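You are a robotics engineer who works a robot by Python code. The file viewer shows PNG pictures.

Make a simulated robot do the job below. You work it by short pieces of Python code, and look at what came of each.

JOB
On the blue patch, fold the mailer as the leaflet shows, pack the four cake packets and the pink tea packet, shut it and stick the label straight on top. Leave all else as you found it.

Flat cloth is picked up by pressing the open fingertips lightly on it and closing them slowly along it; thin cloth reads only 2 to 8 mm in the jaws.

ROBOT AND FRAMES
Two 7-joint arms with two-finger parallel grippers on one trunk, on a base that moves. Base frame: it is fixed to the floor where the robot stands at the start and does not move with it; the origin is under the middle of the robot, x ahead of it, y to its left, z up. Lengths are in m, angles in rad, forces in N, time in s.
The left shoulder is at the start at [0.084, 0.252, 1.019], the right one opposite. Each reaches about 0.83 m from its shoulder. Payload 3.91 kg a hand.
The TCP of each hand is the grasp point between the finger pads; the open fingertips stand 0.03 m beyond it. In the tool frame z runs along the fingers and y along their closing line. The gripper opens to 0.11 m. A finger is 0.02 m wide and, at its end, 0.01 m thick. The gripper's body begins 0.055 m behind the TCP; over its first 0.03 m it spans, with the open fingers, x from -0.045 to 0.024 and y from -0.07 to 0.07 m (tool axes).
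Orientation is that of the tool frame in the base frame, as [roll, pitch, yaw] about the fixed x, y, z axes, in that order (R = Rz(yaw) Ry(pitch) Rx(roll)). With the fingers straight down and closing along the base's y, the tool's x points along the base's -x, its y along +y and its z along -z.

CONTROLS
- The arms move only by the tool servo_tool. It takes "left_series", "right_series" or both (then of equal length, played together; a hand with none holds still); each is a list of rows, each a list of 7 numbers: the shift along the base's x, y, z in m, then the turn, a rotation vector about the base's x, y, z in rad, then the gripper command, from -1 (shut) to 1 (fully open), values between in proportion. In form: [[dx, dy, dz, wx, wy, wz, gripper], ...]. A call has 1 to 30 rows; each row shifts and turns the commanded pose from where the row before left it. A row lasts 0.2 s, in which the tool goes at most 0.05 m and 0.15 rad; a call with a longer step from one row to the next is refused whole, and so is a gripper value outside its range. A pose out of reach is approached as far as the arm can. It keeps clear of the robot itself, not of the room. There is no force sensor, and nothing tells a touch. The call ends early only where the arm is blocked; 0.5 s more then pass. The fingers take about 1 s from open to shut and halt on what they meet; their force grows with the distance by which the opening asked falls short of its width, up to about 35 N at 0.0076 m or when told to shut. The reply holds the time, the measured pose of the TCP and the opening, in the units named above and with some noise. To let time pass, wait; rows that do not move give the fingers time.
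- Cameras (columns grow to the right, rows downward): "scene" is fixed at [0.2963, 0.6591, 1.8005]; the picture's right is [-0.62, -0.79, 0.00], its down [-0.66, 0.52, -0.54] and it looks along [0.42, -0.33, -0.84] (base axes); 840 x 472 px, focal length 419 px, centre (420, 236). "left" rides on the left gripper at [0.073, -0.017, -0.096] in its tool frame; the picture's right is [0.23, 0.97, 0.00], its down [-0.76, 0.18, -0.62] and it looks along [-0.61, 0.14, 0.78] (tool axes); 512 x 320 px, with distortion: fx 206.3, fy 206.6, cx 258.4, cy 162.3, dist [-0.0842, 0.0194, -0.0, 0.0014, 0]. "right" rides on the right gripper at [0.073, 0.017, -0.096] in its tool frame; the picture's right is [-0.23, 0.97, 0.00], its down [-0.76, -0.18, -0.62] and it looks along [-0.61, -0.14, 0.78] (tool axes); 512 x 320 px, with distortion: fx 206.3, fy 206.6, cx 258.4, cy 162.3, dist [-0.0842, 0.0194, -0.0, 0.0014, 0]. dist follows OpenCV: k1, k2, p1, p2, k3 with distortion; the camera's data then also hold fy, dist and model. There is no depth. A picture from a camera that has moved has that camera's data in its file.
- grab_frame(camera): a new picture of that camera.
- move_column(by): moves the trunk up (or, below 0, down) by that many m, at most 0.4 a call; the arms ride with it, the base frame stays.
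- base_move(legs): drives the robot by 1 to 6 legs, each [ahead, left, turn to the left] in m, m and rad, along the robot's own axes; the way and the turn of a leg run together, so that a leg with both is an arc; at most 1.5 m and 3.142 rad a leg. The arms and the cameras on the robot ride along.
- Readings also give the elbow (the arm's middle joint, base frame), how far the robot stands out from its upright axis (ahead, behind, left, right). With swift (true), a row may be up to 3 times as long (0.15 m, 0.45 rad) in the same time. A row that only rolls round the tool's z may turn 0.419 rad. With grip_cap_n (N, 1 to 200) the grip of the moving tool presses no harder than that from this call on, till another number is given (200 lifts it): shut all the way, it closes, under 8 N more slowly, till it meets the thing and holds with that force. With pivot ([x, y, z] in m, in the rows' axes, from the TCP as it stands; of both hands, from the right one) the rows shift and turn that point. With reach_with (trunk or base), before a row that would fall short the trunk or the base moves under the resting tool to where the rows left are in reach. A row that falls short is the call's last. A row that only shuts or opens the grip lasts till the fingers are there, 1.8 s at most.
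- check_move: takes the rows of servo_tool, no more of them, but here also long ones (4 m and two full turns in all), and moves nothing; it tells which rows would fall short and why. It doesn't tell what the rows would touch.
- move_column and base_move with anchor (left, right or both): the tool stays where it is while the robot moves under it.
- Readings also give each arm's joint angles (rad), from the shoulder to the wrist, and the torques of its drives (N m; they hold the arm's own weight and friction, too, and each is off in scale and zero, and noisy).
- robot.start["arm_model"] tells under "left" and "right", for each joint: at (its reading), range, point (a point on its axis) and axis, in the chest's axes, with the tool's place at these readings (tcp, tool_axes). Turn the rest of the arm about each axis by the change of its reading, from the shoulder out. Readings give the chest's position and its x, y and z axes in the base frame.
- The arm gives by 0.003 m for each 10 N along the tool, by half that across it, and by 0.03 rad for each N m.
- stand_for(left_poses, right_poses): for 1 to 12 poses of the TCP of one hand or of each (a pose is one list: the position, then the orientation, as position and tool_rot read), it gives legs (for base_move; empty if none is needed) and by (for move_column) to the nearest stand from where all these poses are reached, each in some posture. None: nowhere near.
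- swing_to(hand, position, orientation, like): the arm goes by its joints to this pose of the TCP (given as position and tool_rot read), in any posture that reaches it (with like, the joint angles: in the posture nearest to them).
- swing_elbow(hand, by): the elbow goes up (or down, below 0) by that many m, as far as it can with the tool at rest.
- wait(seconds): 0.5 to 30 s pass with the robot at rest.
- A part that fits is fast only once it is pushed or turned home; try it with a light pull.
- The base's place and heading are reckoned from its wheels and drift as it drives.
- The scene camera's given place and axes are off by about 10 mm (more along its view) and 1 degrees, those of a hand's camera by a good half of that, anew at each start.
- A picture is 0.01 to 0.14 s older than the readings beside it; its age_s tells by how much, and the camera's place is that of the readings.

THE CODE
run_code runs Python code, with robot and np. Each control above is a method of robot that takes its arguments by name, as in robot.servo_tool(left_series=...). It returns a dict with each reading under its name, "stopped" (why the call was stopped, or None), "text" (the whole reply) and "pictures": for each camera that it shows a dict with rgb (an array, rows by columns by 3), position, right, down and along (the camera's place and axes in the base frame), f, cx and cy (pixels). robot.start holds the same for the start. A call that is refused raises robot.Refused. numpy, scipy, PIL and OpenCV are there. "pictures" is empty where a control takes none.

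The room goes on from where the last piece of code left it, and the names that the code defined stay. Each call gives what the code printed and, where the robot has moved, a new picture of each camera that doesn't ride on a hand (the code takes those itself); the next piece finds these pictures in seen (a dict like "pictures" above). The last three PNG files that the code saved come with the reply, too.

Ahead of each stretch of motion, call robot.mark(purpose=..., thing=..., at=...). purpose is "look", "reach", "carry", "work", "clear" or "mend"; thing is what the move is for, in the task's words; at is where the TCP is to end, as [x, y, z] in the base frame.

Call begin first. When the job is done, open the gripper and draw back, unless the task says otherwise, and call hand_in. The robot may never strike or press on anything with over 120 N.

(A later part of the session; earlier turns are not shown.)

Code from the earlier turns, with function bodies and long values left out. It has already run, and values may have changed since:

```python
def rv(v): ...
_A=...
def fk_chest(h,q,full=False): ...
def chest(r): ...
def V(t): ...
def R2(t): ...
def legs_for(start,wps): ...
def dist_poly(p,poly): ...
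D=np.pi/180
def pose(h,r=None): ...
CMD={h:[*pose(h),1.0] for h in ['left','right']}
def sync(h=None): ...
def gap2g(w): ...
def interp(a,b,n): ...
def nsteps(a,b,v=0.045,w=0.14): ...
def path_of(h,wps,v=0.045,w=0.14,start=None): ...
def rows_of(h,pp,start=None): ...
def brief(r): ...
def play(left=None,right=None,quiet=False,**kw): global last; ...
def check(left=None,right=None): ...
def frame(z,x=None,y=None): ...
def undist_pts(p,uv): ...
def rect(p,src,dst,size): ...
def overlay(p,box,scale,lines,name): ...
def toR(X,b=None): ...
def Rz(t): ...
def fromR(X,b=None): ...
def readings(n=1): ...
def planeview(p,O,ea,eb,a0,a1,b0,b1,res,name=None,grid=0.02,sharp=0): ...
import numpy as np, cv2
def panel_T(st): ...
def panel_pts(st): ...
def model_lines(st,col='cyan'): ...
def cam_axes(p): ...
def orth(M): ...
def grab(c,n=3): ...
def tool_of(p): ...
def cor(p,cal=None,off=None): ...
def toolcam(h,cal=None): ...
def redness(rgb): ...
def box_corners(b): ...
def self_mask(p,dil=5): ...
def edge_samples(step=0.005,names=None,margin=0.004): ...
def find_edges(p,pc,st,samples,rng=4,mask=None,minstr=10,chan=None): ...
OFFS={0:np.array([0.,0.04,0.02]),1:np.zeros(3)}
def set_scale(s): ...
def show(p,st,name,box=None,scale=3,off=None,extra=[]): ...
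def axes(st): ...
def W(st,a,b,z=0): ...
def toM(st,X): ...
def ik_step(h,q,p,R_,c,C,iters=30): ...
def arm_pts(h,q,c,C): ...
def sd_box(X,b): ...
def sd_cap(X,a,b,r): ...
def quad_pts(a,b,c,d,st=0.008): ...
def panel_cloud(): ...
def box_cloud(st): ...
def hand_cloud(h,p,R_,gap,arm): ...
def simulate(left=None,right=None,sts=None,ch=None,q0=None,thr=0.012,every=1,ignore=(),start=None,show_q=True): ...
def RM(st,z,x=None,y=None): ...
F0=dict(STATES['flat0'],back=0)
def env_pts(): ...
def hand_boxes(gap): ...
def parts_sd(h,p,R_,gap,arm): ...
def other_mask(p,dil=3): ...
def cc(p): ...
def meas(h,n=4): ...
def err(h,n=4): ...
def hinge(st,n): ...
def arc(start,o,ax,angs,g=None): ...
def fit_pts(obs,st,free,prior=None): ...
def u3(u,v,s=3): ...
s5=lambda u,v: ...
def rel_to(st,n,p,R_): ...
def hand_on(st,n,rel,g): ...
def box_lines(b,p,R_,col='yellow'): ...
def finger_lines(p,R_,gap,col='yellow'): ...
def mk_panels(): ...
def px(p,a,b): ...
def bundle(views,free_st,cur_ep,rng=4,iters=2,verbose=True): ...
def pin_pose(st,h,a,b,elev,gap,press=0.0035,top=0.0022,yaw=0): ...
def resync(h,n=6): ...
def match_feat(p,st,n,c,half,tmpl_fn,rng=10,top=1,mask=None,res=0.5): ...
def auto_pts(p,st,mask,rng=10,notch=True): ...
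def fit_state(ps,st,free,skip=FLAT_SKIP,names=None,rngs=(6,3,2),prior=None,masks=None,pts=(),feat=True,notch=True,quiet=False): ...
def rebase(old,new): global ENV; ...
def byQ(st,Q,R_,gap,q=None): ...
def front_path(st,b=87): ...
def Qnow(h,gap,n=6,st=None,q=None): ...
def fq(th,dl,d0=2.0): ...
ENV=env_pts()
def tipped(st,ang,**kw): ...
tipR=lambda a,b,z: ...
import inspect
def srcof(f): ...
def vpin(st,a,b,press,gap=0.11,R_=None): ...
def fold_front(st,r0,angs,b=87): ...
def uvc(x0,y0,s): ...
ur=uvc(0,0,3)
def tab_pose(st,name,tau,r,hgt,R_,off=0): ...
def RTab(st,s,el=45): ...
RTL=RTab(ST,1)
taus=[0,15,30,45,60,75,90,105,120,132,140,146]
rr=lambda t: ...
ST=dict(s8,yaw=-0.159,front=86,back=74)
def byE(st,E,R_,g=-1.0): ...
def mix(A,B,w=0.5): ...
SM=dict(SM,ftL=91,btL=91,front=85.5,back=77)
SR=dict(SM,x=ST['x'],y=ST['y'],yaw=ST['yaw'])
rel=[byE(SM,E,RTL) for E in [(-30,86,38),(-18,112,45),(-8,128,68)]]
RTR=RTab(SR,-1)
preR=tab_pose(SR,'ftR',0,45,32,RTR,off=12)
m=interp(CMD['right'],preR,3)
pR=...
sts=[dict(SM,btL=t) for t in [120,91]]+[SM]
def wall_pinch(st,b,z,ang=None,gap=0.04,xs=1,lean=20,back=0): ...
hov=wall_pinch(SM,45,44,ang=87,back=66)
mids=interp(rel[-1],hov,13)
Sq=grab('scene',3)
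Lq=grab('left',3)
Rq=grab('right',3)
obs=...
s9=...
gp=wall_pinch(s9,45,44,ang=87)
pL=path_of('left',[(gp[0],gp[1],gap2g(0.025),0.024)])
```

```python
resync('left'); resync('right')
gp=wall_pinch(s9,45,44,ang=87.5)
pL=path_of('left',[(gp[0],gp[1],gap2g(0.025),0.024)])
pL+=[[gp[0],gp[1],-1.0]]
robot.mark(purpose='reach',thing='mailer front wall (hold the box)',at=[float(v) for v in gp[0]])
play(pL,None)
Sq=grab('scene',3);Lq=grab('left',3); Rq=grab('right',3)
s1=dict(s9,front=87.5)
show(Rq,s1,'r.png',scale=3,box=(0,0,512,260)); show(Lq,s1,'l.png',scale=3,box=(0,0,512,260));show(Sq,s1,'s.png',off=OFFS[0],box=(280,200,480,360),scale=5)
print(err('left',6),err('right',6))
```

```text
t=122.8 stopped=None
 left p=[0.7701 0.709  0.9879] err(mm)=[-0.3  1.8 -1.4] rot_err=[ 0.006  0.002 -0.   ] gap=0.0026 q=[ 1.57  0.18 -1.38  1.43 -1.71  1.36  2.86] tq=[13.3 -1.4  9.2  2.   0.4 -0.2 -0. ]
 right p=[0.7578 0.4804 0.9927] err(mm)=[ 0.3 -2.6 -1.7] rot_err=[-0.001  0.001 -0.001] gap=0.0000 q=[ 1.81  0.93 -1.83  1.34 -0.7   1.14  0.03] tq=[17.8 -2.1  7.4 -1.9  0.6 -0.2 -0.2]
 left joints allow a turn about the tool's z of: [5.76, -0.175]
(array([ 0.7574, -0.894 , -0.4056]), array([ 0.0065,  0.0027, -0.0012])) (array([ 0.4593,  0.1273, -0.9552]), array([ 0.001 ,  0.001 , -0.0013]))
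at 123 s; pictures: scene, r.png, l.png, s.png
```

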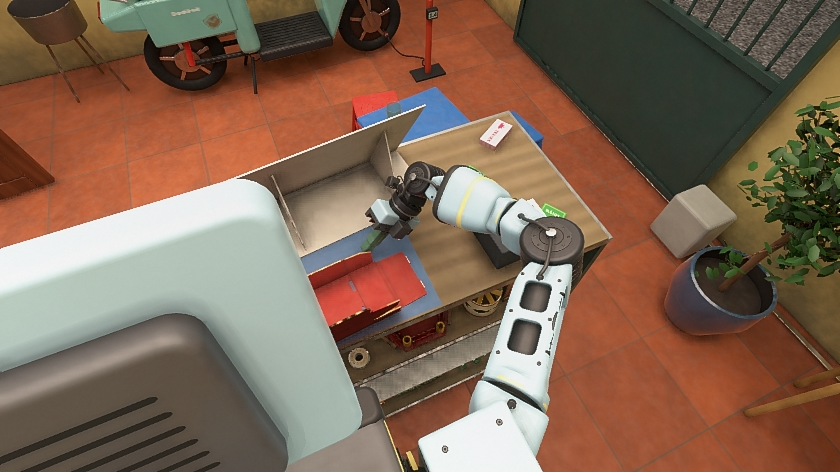

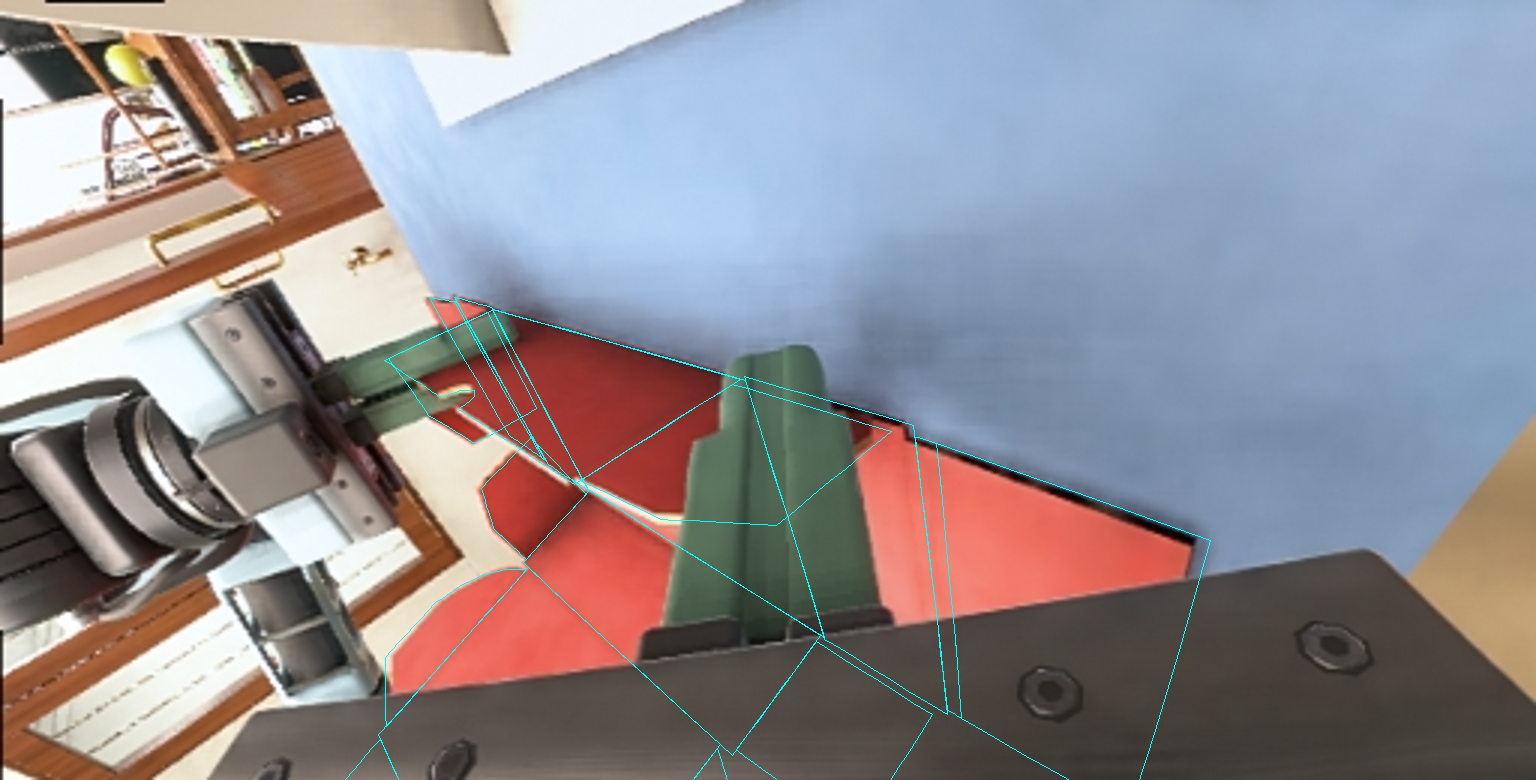

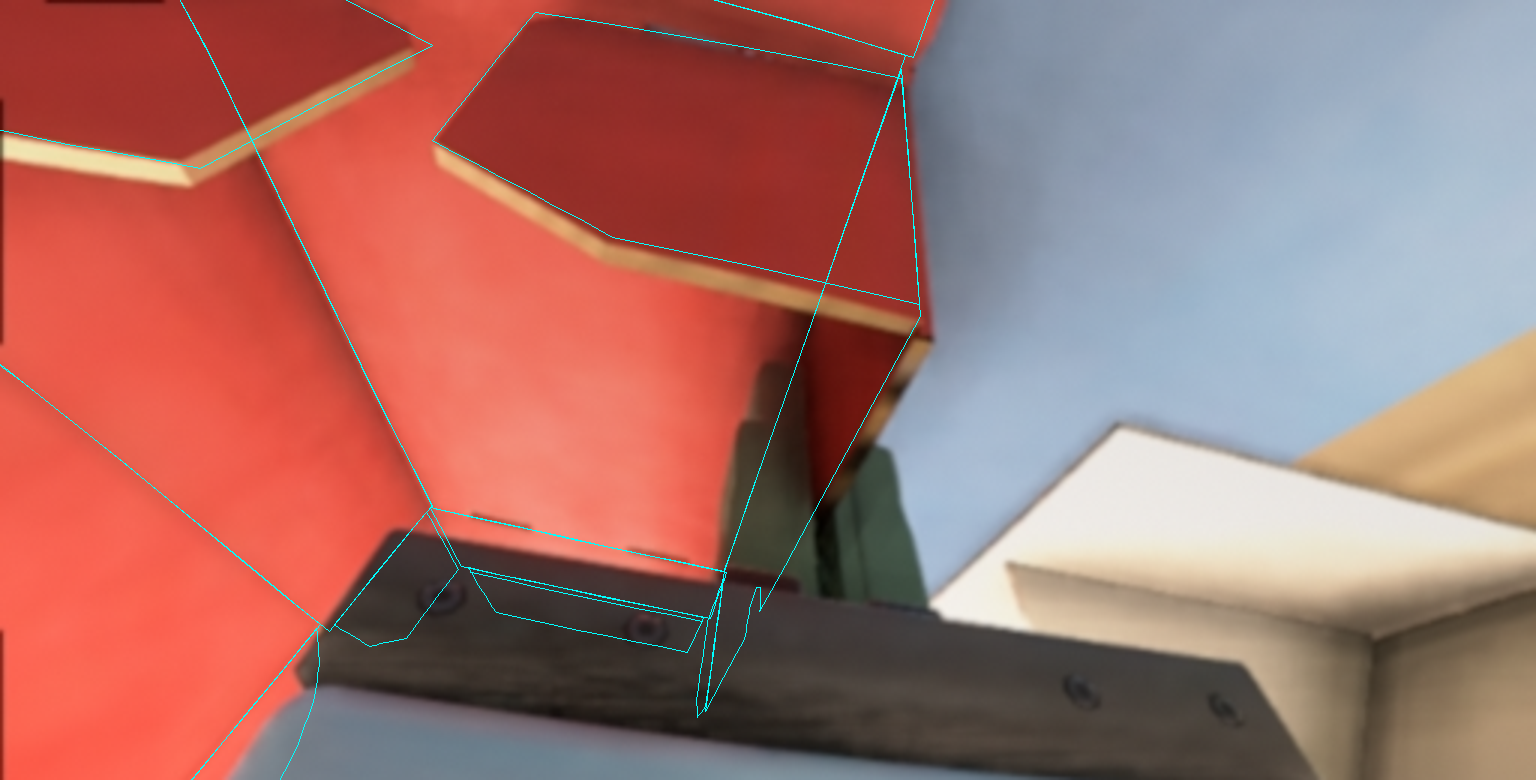

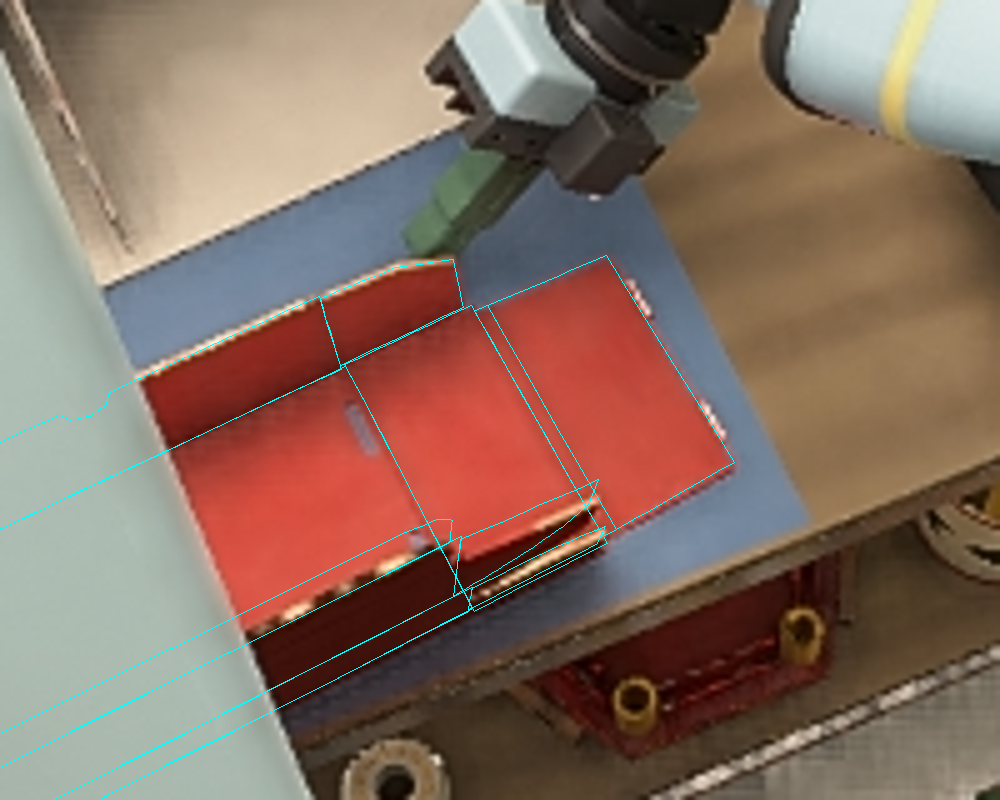

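```python
SR=dict(s9,front=87.5,back=75)
SR['x']+=0.001*np.sin(-SR['yaw']);SR['y']+=0.001*np.cos(SR['yaw'])   # right side seen 1-2 mm further in
RTR=RTab(SR,-1)
pT=[tab_pose(SR,'ftR',t,rr(t),30,RTR) for t in taus]
q=simulate(None,pT,[dict(SR,ftR=t) for t in taus]);print(check(None,pT))
robot.mark(purpose='work',thing='mailer front right corner tab',at=[float(v) for v in pT[-1][0]])
play(None,pT)
Sq=grab('scene',3);Lq=grab('left',3); Rq=grab('right',3)
s1=dict(SR,ftR=143)
show(Rq,s1,'r.png',scale=3,box=(0,0,512,260)); show(Sq,s1,'s.png',off=OFFS[0],box=(280,200,480,360),scale=5)
print(err('left',6),err('right',6))
```

```text
('left', 'fingers', 'front') -0.0 mm @0
   ('right', 'fingers', 'ftR') 0.4 mm @0
right q end [ 1.84  0.99 -1.89  1.73 -0.82  0.89  0.27] margin [1.12 1.36 0.68 0.76 2.04 0.89 2.73] elbow [-0.197 -0.267  0.275]
every row is in reach
t=125.6 stopped=None
 left p=[0.7715 0.71   0.9894] err(mm)=[1.1 2.8 0.1] rot_err=[0.008 0.    0.001] gap=0.0026 q=[ 1.59  0.19 -1.4   1.44 -1.7   1.34  2.86] tq=[13.  -2.5 10.6  3.   0.8 -0.8 -0.1]
 right p=[0.7112 0.5721 0.9869] err(mm)=[-1.7 -0.9 -4. ] rot_err=[0.002 0.001 0.007] gap=0.0000 q=[ 1.86  0.99 -1.9   1.74 -0.81  0.88  0.26] tq=[15.9 -4.3  8.4 -0.9  1.  -0.8 -0.2]
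 right joints allow a turn about the tool's z of: [3.142, -3.491]
(array([2.191 , 2.691 , 0.2578]), array([0.0078, 0.0021, 0.0017])) (array([-1.8139,  0.2502, -4.4716]), array([0.0009, 0.0002, 0.0065]))
at 126 s; pictures: scene, r.png, s.png
```

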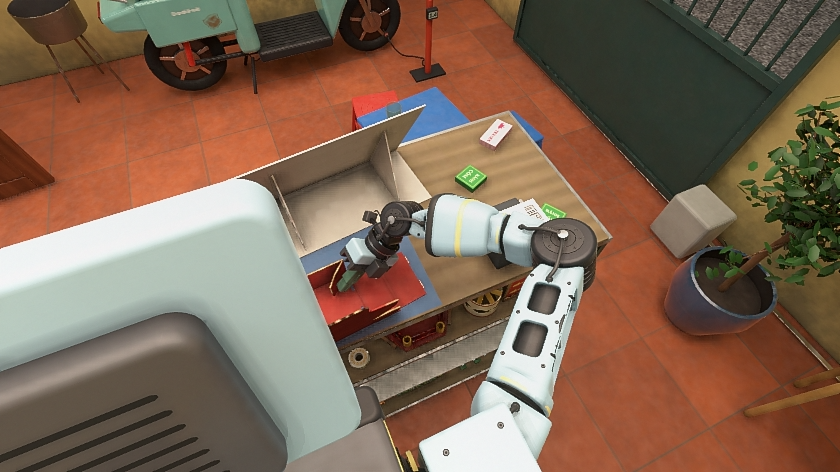

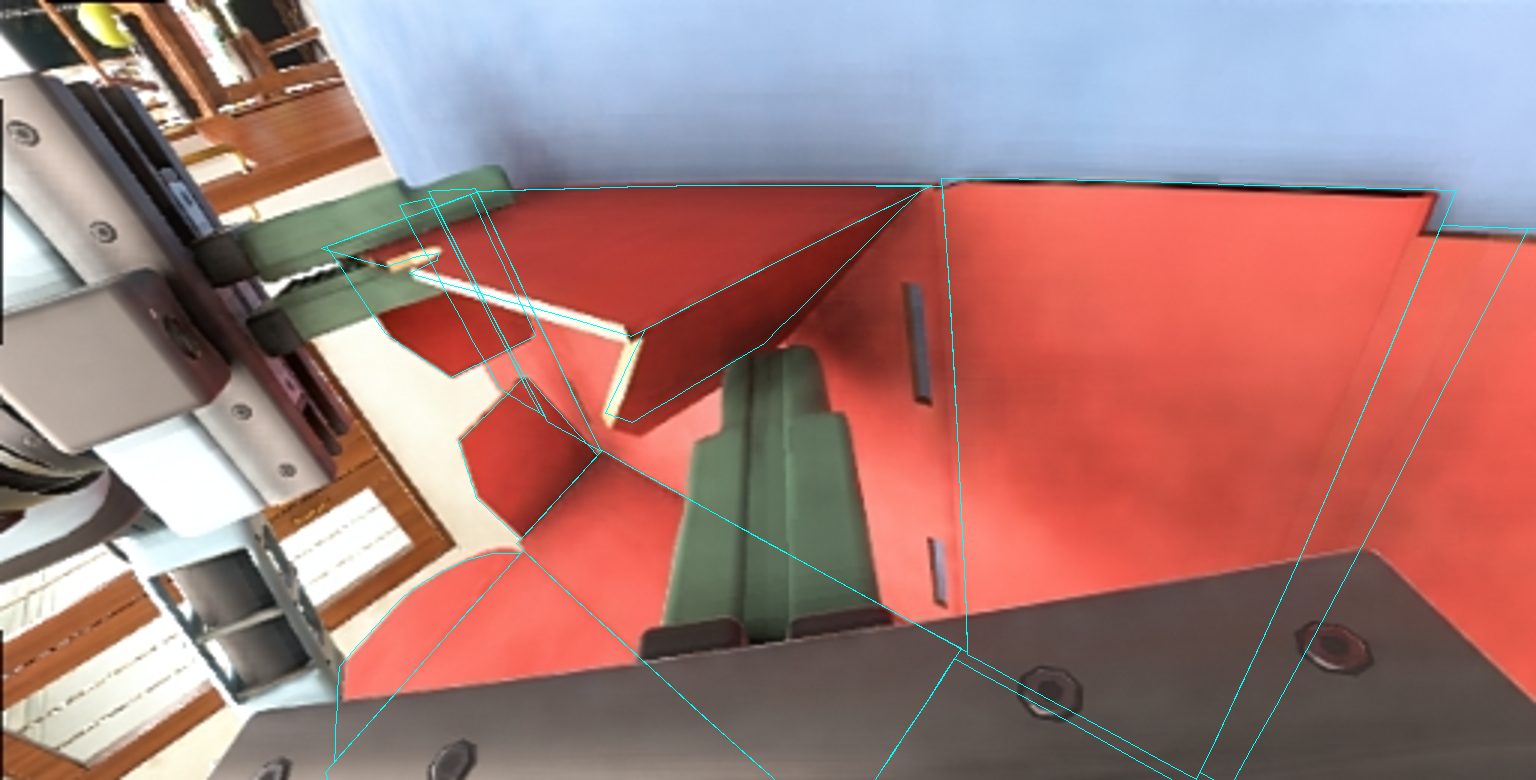

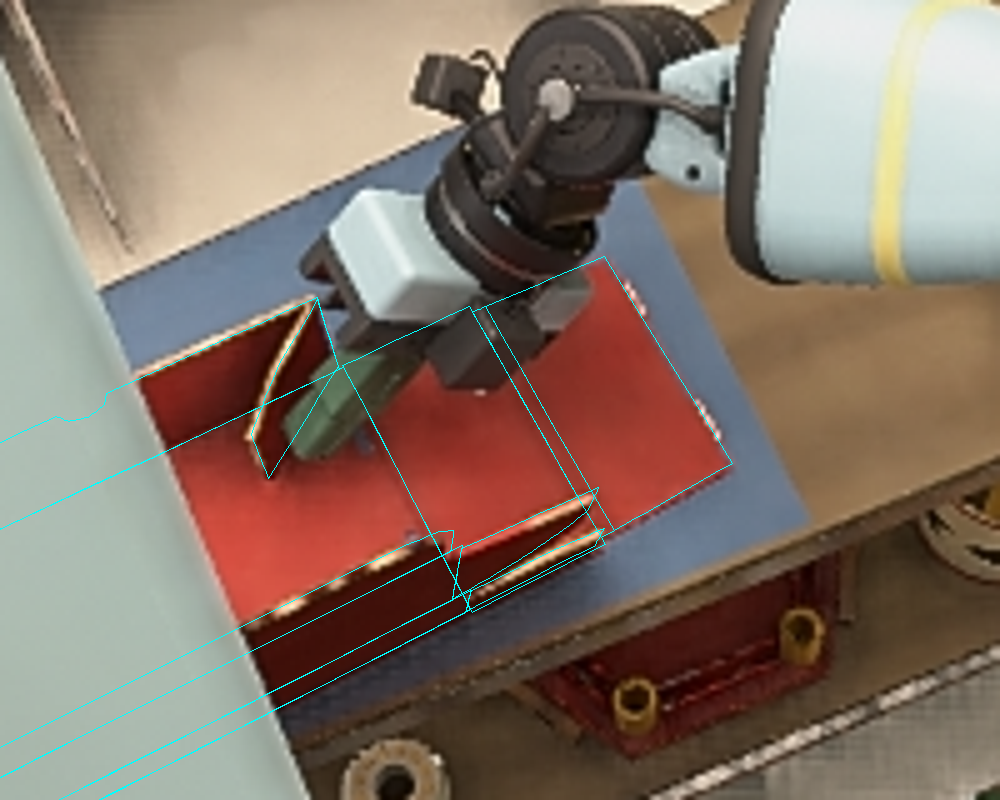

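```python
SR=dict(SR,ftR=94)
ce=lambda h:None
way=[byE(SR,E,RTab(SR,-1,el)) for E,el in [((22,-88,36),45),((12,-115,39),45),((-10,-150,45),41),((-42,-177,51),36),((-75,-182,55),30),((-103,-172,55),25),((-104,-140,55),24),((-101,-111,55),24)]]
nud=[byE(SR,E,RTab(SR,-1,24)) for E in [(-92,-111,55),(-83,-111,55),(-74,-111,55)]]
SU=dict(SR,back=87)
tausR=[15,30,45,60,75,90,105,120,132,140,147]
sw=[byE(SR,(-75,-132,50),RTab(SR,-1,28))]+[tab_pose(SU,'btR',t,np.interp(t,[0,30,80,120],[48,45,43,50]),np.interp(t,[15,60,147],[42,33,30]),RTab(SR,-1,np.interp(t,[15,60],[32,42]))) for t in tausR]
sts=[dict(SR,ftR=t) for t in [120,94]]+[SR]*6+[dict(SR,back=t) for t in [76,83,89]]+[dict(SU,btR=t) for t in [0]+tausR]
q=simulate(None,way+nud+sw,sts);print(check(None,way+nud+sw))
robot.mark(purpose='work',thing='mailer back wall',at=[float(v) for v in nud[-1][0]])
play(None,way+nud)
Sq=grab('scene',3);Lq=grab('left',3); Rq=grab('right',3)
s1=dict(SR,back=88)
show(Rq,s1,'r.png',scale=3,box=(0,0,512,260));show(Lq,s1,'l.png',scale=2); show(Sq,s1,'s.png',off=OFFS[0],box=(280,200,480,360),scale=5)
print(err('left',6),err('right',6))
```

```text
('left', 'fingers', 'front') -0.0 mm @0
   ('right', 'body', 'earR') -6.4 mm @22
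   ('right', 'fingers', 'back') 5.6 mm @10
   ('right', 'fingers', 'btR') -3.4 mm @11
   ('right', 'fingers', 'ftR') 3.4 mm @0
right q end [ 1.86  1.14 -1.93  1.97 -0.85  0.8   0.29] margin [1.09 1.07 0.63 0.49 2.01 0.9  2.71] elbow [-0.24  -0.299  0.273]
every row is in reach
t=128.2 stopped=None
 left p=[0.7707 0.7081 0.9885] err(mm)=[ 0.3  0.9 -0.8] rot_err=[0.007 0.003 0.005] gap=0.0026 q=[ 1.6   0.19 -1.4   1.44 -1.7   1.34  2.87] tq=[12.7 -1.1  9.7  3.1  0.5 -0.4 -0.2]
 right p=[0.6018 0.5459 1.0004] err(mm)=[-0.3  1.4 -1.9] rot_err=[ 0.002 -0.002  0.003] gap=0.0000 q=[ 1.72  1.35 -1.89  1.94 -0.43  0.92 -0.21] tq=[10.8 -0.8  6.8 -0.3  0.8 -0.3 -0.1]
 right joints allow a turn about the tool's z of: [3.316, -2.793]
(array([ 1.0158,  0.6449, -0.0276]), array([0.0057, 0.0008, 0.006 ])) (array([-0.57  ,  2.3207, -2.924 ]), array([ 0.0024, -0.0016,  0.0032]))
at 128 s; pictures: scene, r.png, l.png, s.png
```

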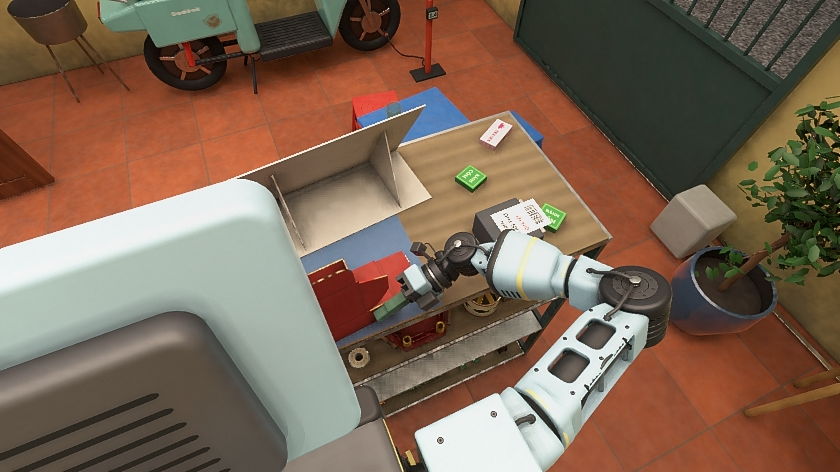

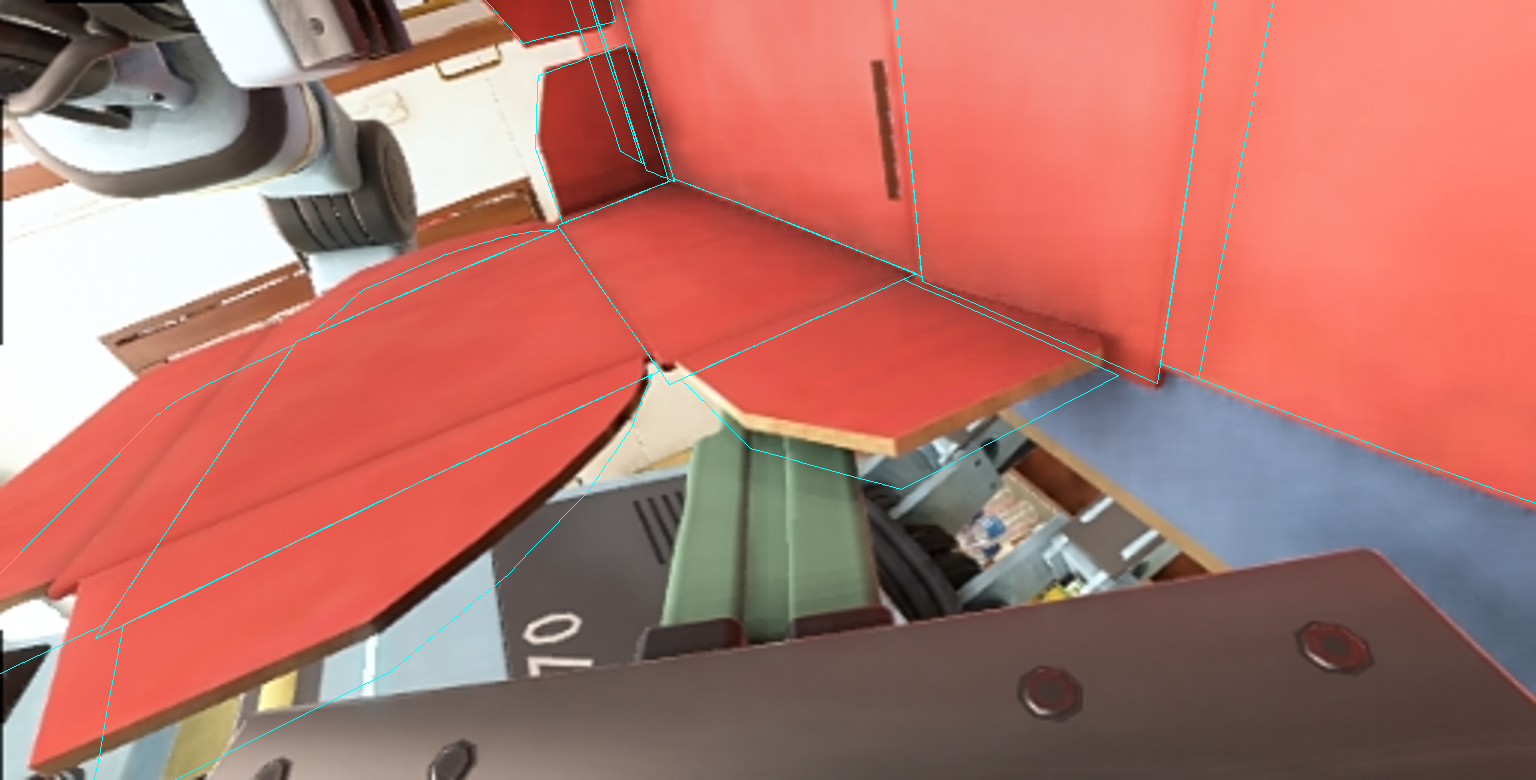

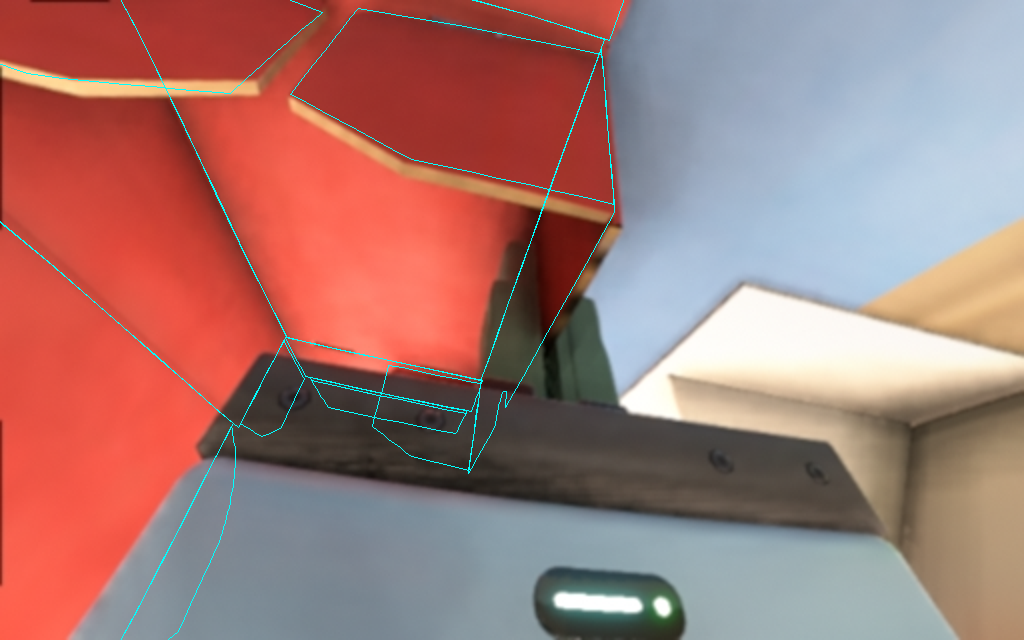

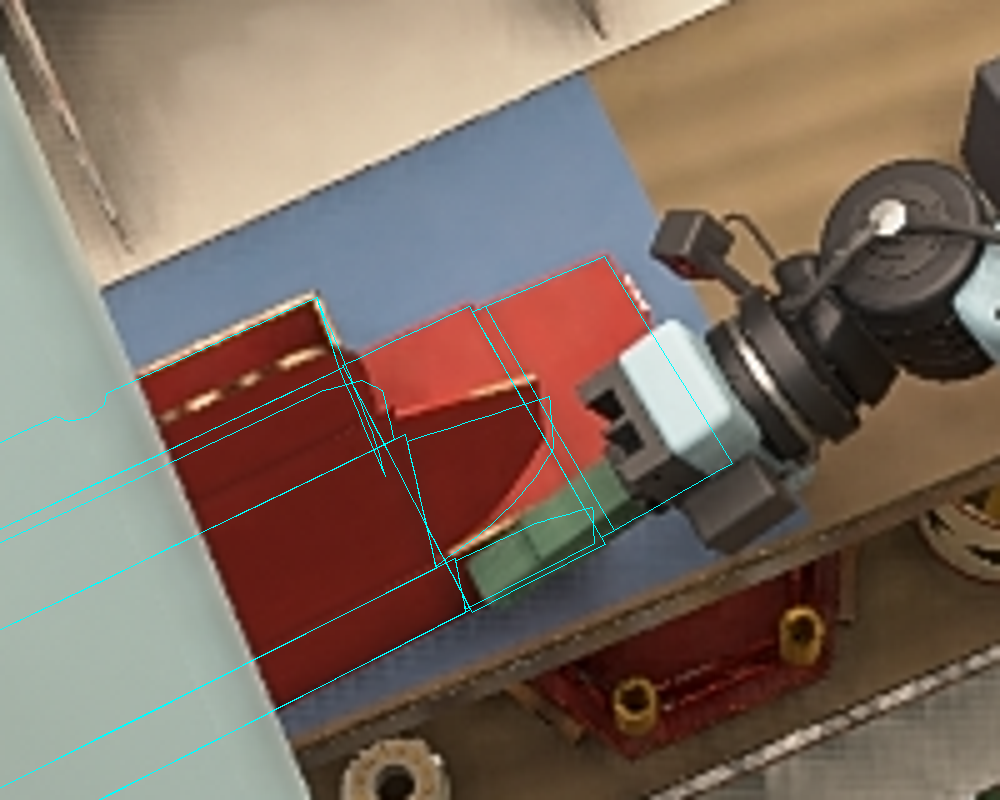

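```python
def RTabY(st,s,el,yw): return Rz(yw*D)@RTab(st,s,el)
sw=[byE(SR,(-74,-132,50),RTab(SR,-1,28))]+[tab_pose(SU,'btR',t,np.interp(t,[0,30,80,120],[48,45,43,50]),np.interp(t,[15,60,147],[42,33,30]),RTabY(SR,-1,np.interp(t,[15,60],[32,42]),np.interp(t,[80,147],[0,18]))) for t in tausR]
print(np.round(toM(SR,sw[-1][0]-0.1*sw[-1][1][:,2])*1000),np.round(toM(SR,sw[-1][0])*1000))
sts=[dict(SU,btR=t) for t in [0]+tausR]
q=simulate(None,sw,sts);print(check(None,sw))
```

```text
[  -2. -166.  112.] [-25. -95.  45.]
   ('left', 'fingers', 'front') -0.0 mm @0
   ('right', 'body', 'earR') 11.8 mm @11
   ('right', 'fingers', 'btR') -4.2 mm @0
right q end [ 1.84  1.01 -1.89  1.79 -0.75  1.07  0.01] margin [1.1  1.19 0.64 0.59 2.08 0.94 2.85] elbow [-0.202 -0.273  0.271]
every row is in reach
at 128 s; pictures: scene
```

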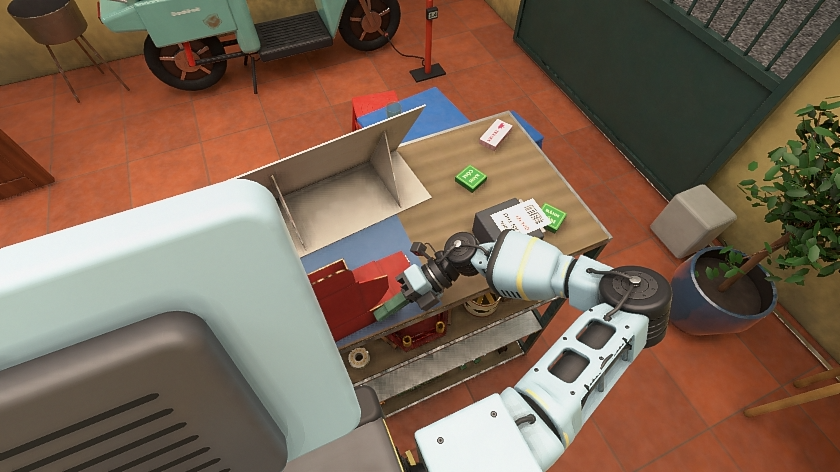

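```python
robot.mark(purpose='work',thing='mailer back right corner tab',at=[float(v) for v in sw[-1][0]])
play(None,sw)
Sq=grab('scene',3);Lq=grab('left',3); Rq=grab('right',3)
s1=dict(SR,back=86,btR=143)
show(Rq,s1,'r.png',scale=3,box=(0,0,512,260));show(Lq,s1,'l.png',scale=2); show(Sq,s1,'s.png',off=OFFS[0],box=(280,200,480,360),scale=5)
print(err('left',6),err('right',6))
```

```text
t=130.9 stopped=None
 left p=[0.7696 0.7083 0.9893] err(mm)=[-0.8  1.1  0. ] rot_err=[ 0.008  0.007 -0.008] gap=0.0026 q=[ 1.6   0.19 -1.39  1.44 -1.69  1.35  2.86] tq=[13.  -1.2 10.8  1.8  0.1 -0.6  0.2]
 right p=[0.658  0.5831 0.9865] err(mm)=[ 0.  -0.8 -3.1] rot_err=[ 0.004 -0.003  0.003] gap=0.0000 q=[ 1.83  1.01 -1.88  1.78 -0.75  1.08  0.  ] tq=[13.8 -2.9  6.6  0.2  0.7 -0.2 -0.2]
 right joints allow a turn about the tool's z of: [3.316, -3.142]
(array([ 0.1306,  0.4661, -0.0722]), array([ 0.0072,  0.0042, -0.0083])) (array([-0.3274, -0.0761, -2.5862]), array([ 0.0037, -0.0033,  0.0038]))
at 131 s; pictures: scene, r.png, l.png, s.png
```

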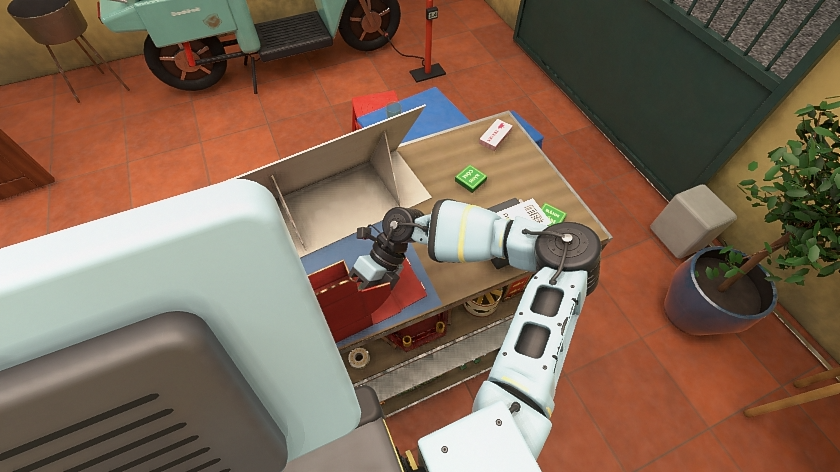

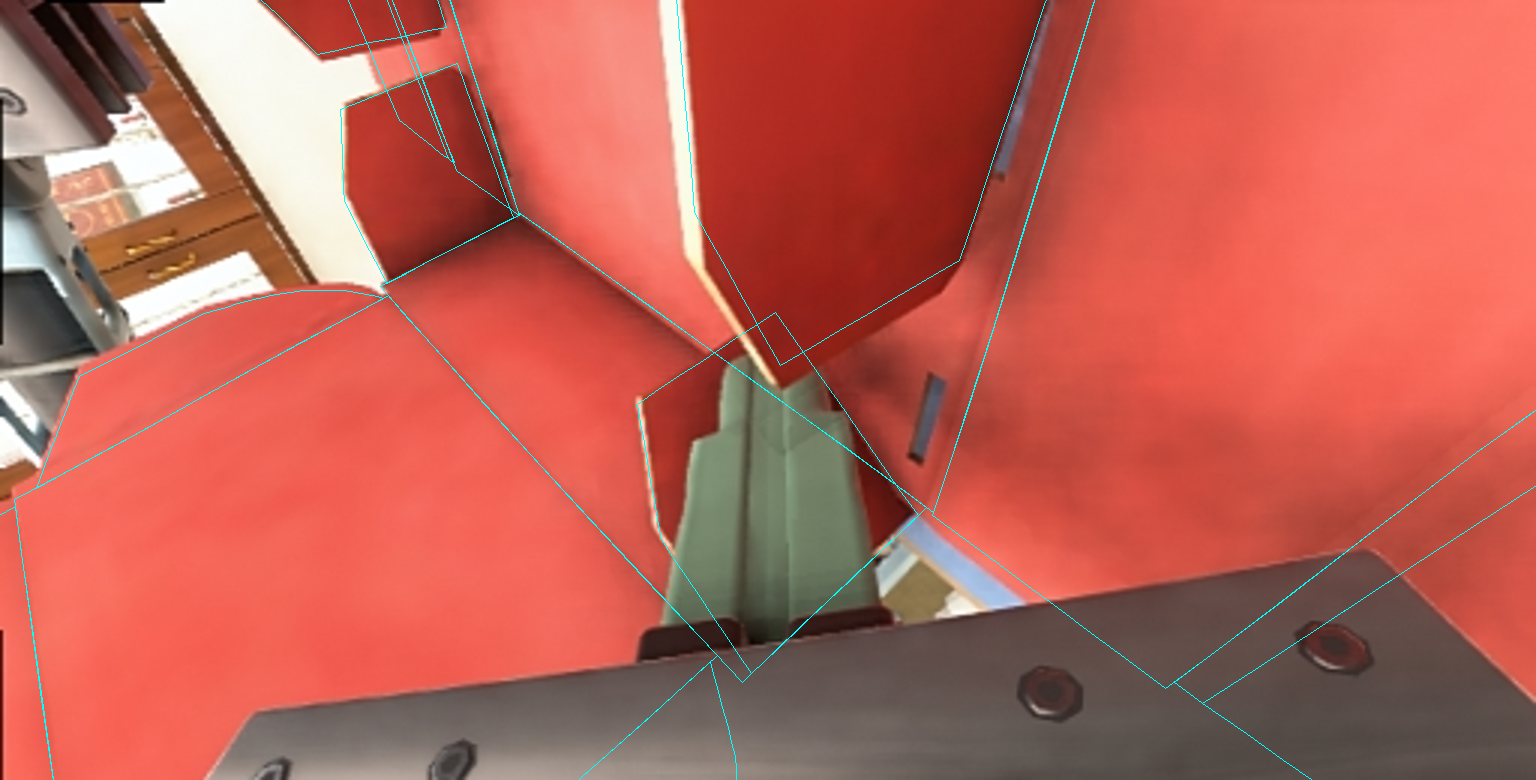

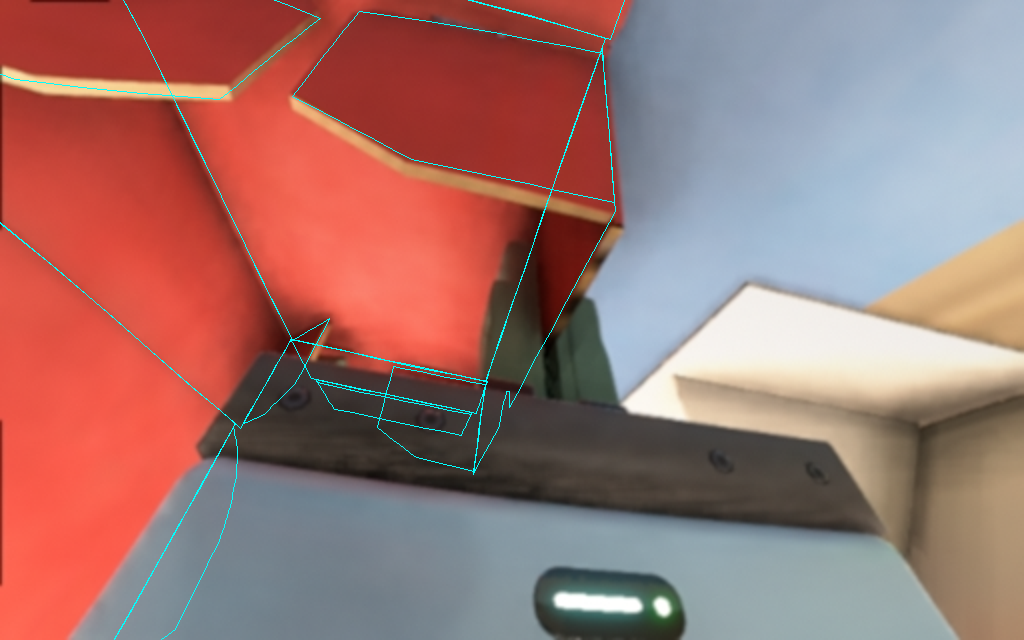

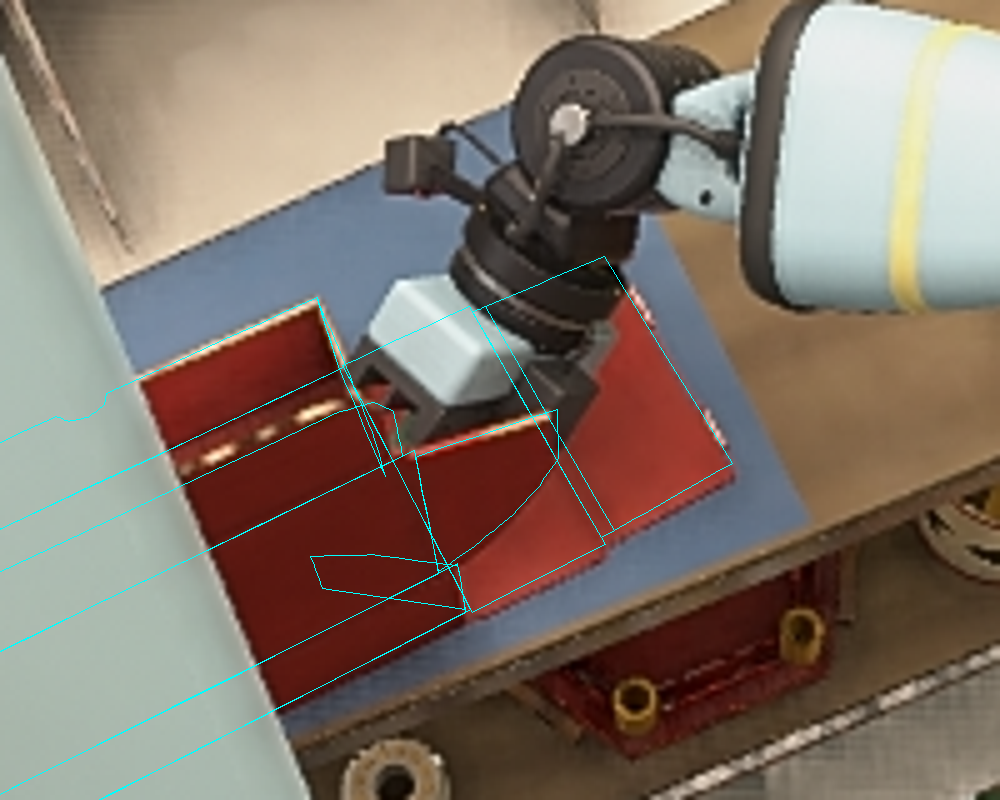

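```python
SR=dict(SR,btR=94,back=85)
# target frame
pT0=W(F0,0.003,0.137,0)
STg=dict(SR,x=float(pT0[0]),y=float(pT0[1]),yaw=F0['yaw']+1.0*D)
def moved(pose_,A,B,roll=0,piv=(0,0.238,0)):
    """carry a hand pose from box frame A to box frame B, then roll about a line along a"""
    Rd=Rz(B['yaw']-A['yaw']);p=W(B,0,0,0)+Rd@(pose_[0]-W(A,0,0,0));R_=Rd@pose_[1]
    o=W(B,*piv);ax=Rz(B['yaw'])@np.array([1.,0,0]);Rr=rv(ax*roll*D)
    return [o+Rr@(p-o),Rr@R_,pose_[2]]
def rolled(B,roll,piv=(0,0.238,0)):
    o=W(B,*piv);ax=Rz(B['yaw'])@np.array([1.,0,0]);c=o+rv(ax*roll*D)@(W(B,0,0,0)-o)
    return dict(B,x=c[0],y=c[1],zz=c[2],roll=roll*D)
holdL=list(CMD['left'])
fr_=[0.0,0.1,0.35,0.65,0.9,1.0];ro_=[-0.8,-1.8,-2.8,-3.6,-4.2,-4.5]
pL=[holdL]*3+[moved(holdL,SR,mix(SR,STg,f),r_) for f,r_ in zip(fr_,ro_)]
RW=RTab(STg,-1)
pR=[byE(SR,E,RTabY(SR,-1,el,yw)) for E,el,yw in [((-28,-88,36),42,15),((-16,-114,44),43,10),((-8,-145,58),44,5)]]+[byE(STg,E,RW) for E in [(-2,-182,72),(3,-222,75),(5,-252,66),(5,-258,42),(5,-254,22)]]
sts=[dict(SR,btR=120),SR,SR]+[rolled(mix(SR,STg,f),r_) for f,r_ in zip(fr_,ro_)]
q=simulate(pL,pR,sts);print(check(pL,pR))
print(np.round(toM(SR,pL[-1][0])*1000),np.round(toM(SR,holdL[0])*1000))
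```

```text
('left', 'fingers', 'front') -0.0 mm @0
   ('right', 'body', 'printer') -2.6 mm @7
   ('right', 'fingers', 'btR') 3.4 mm @0
   ('right', 'fingers', 'table') 8.3 mm @7
left q end [ 1.59  0.17 -1.34  1.33 -1.63  1.32  2.69] margin [1.37 0.57 1.17 1.06 1.16 0.67 0.13] elbow [-0.087  0.526  0.205]
right q end [ 1.85  1.26 -1.91  1.48 -0.7   1.19 -0.1 ] margin [1.01 1.27 0.66 0.74 2.09 0.75 2.83] elbow [-0.274 -0.316  0.271]
every row is in reach
[90. 37. 60.] [68. 44. 45.]
at 131 s; pictures: scene
```

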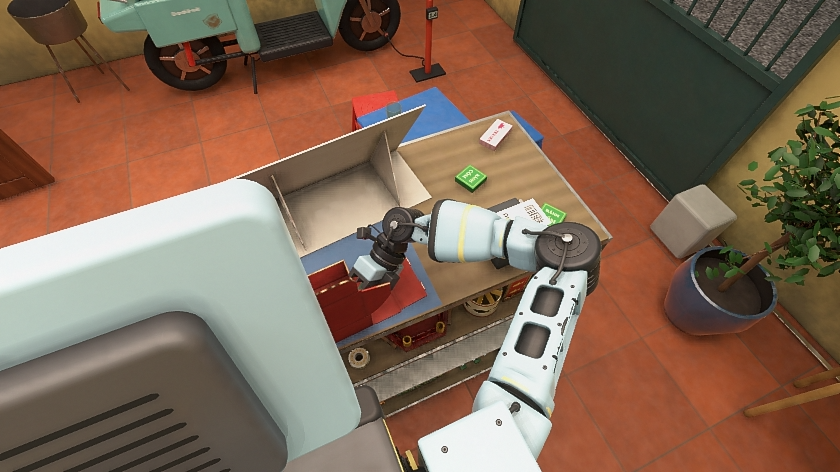

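```python
pT0=W(F0,0.003,0.144,0)
STg=dict(SR,x=float(pT0[0]),y=float(pT0[1]),yaw=F0['yaw']+1.0*D)
pL=[holdL]*3+[moved(holdL,SR,mix(SR,STg,f),r_,piv=(0,0.233,0)) for f,r_ in zip(fr_,ro_)]
RW=RTab(STg,-1,52)
pR=[byE(SR,E,RTabY(SR,-1,el,yw)) for E,el,yw in [((-28,-88,36),42,15),((-16,-114,44),43,10),((-8,-145,58),45,5)]]+[byE(STg,E,RTab(STg,-1,el)) for E,el in [((-2,-182,72),47),((3,-222,75),50),((5,-250,66),52),((5,-253,42),52),((5,-250,22),52)]]
sts=[dict(SR,btR=120),SR,SR]+[rolled(mix(SR,STg,f),r_,piv=(0,0.233,0)) for f,r_ in zip(fr_,ro_)]
q=simulate(pL,pR,sts,thr=0.025);print(check(pL,pR))
X=toM(F0,ENV['printer'])*1000;print(X.min(0),X.max(0))
```

```text
('left', 'fingers', 'base') 12.5 mm @4
   ('left', 'fingers', 'front') -0.0 mm @0
   ('left', 'fingers', 'table') 13.4 mm @0
   ('right', 'body', 'earR') 22.6 mm @0
   ('right', 'body', 'printer') 20.9 mm @7
   ('right', 'fingers', 'base') 20.1 mm @0
   ('right', 'fingers', 'btR') 3.4 mm @0
   ('right', 'fingers', 'ftR') 16.7 mm @1
   ('right', 'fingers', 'inR') 18.6 mm @7
   ('right', 'fingers', 'outR') 20.6 mm @0
   ('right', 'fingers', 'table') 9.9 mm @7
left q end [ 1.59  0.19 -1.34  1.35 -1.63  1.32  2.68] margin [1.37 0.59 1.17 1.06 1.16 0.67 0.13] elbow [-0.088  0.532  0.204]
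right q end [ 1.91  1.26 -1.94  1.58 -0.85  1.15  0.05] margin [0.96 1.28 0.63 0.74 2.   0.78 2.78] elbow [-0.273 -0.315  0.279]
every row is in reach
Traceback (most recent call last):
  File "code95", line 8, in <module>
    X=toM(F0,ENV['printer'])*1000;print(X.min(0),X.max(0))
      ~~~^^^^^^^^^^^^^^^^^^^
  File "code26", line 8, in toM
    O,ea,eb=axes(st);d=np.array(X)-O;return np.array([d@ea,d@eb,d[2]])
                                            ~~~~~~~~^^^^^^^^^^^^^^^^^^
ValueError: setting an array element with a sequence. The requested array has an inhomogeneous shape after 1 dimensions. The detected shape was (3,) + inhomogeneous part.
at 131 s; pictures: scene
```

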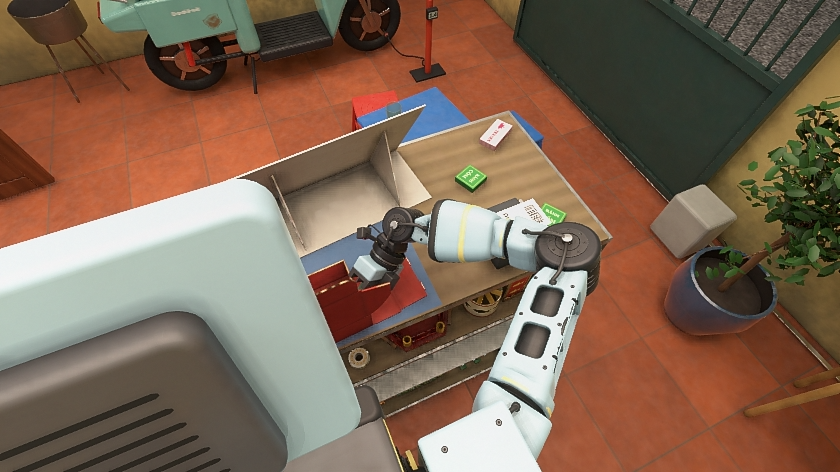

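```python
robot.mark(purpose='reach',thing='mailer right side wall',at=[float(v) for v in pR[-1][0]])
play(pL,pR)
Sq=grab('scene',3);Lq=grab('left',3); Rq=grab('right',3)
s1=sts[-1]
show(Rq,s1,'r.png',scale=3,box=(0,0,512,260));show(Lq,s1,'l.png',scale=2); show(Sq,s1,'s.png',off=OFFS[0],box=(280,200,480,360),scale=5)
print(err('left',6),err('right',6))
```

```text
Traceback (most recent call last):
  File "code96", line 2, in <module>
    play(pL,pR)
    ~~~~^^^^^^^
  File "code11", line 41, in play
    last=robot.servo_tool(**args,**kw)
Refused: row 4 steps farther than a row can; nothing moved
at 131 s; pictures: scene
```

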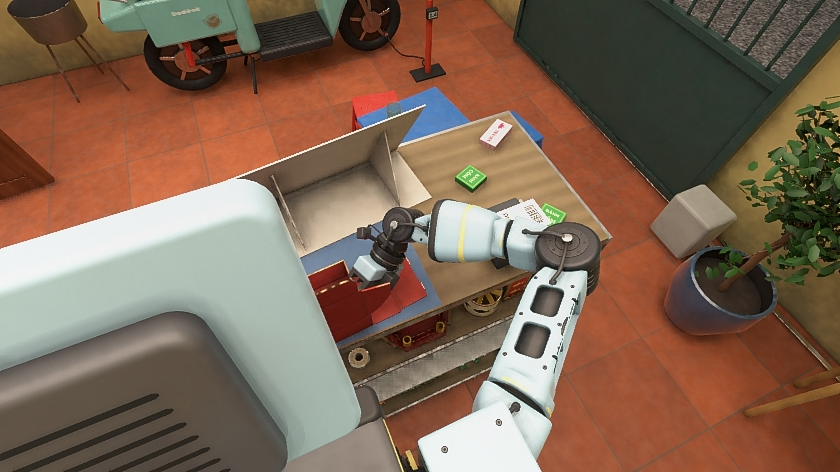

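```python
def dens2(left=None,right=None,v=0.048,w=0.145):
    n=max(len(left or []),len(right or []));P={h:list(p)+[p[-1]]*(n-len(p)) for h,p in [('left',left),('right',right)] if p}
    out={h:[] for h in P};cur={h:CMD[h] for h in P}
    for i in range(n):
        k=max(1,*[nsteps(cur[h],P[h][i],v,w) for h in P])
        for h in P: out[h]+=interp(cur[h],P[h][i],k);cur[h]=P[h][i]
    return out.get('left'),out.get('right')
def go(left=None,right=None,**kw):
    l,r_=dens2(left,right); return play(l,r_,**kw)
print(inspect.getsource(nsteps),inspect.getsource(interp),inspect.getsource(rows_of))
robot.mark(purpose='reach',thing='mailer right side wall',at=[float(v) for v in pR[-1][0]])
go(pL,pR)
Sq=grab('scene',3);Lq=grab('left',3); Rq=grab('right',3)
s1=sts[-1]
show(Rq,s1,'r.png',scale=3,box=(0,0,512,260));show(Lq,s1,'l.png',scale=2); show(Sq,s1,'s.png',off=OFFS[0],box=(280,200,480,360),scale=5)
print(err('left',6),err('right',6))
```

```text
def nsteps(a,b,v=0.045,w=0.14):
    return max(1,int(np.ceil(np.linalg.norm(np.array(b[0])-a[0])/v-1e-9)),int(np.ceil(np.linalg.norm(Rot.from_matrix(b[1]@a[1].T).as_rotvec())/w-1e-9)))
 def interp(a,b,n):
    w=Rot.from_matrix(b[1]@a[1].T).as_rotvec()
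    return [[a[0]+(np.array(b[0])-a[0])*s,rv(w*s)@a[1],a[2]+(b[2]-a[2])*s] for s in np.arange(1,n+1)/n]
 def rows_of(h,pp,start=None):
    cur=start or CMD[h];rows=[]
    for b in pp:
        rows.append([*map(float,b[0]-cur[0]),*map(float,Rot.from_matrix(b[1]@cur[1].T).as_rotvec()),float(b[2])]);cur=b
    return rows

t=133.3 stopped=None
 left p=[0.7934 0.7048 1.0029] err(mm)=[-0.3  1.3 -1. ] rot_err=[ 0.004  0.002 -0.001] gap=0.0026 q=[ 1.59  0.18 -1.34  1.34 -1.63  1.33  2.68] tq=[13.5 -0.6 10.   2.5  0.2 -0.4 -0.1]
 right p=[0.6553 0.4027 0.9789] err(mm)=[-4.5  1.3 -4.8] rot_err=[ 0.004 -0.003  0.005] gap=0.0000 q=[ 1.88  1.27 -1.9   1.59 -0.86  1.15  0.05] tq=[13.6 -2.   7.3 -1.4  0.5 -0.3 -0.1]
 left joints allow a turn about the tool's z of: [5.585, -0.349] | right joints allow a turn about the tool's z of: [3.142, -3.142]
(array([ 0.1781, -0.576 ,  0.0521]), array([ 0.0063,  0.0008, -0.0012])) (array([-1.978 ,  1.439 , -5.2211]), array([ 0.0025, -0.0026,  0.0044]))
at 133 s; pictures: scene, r.png, l.png, s.png
```

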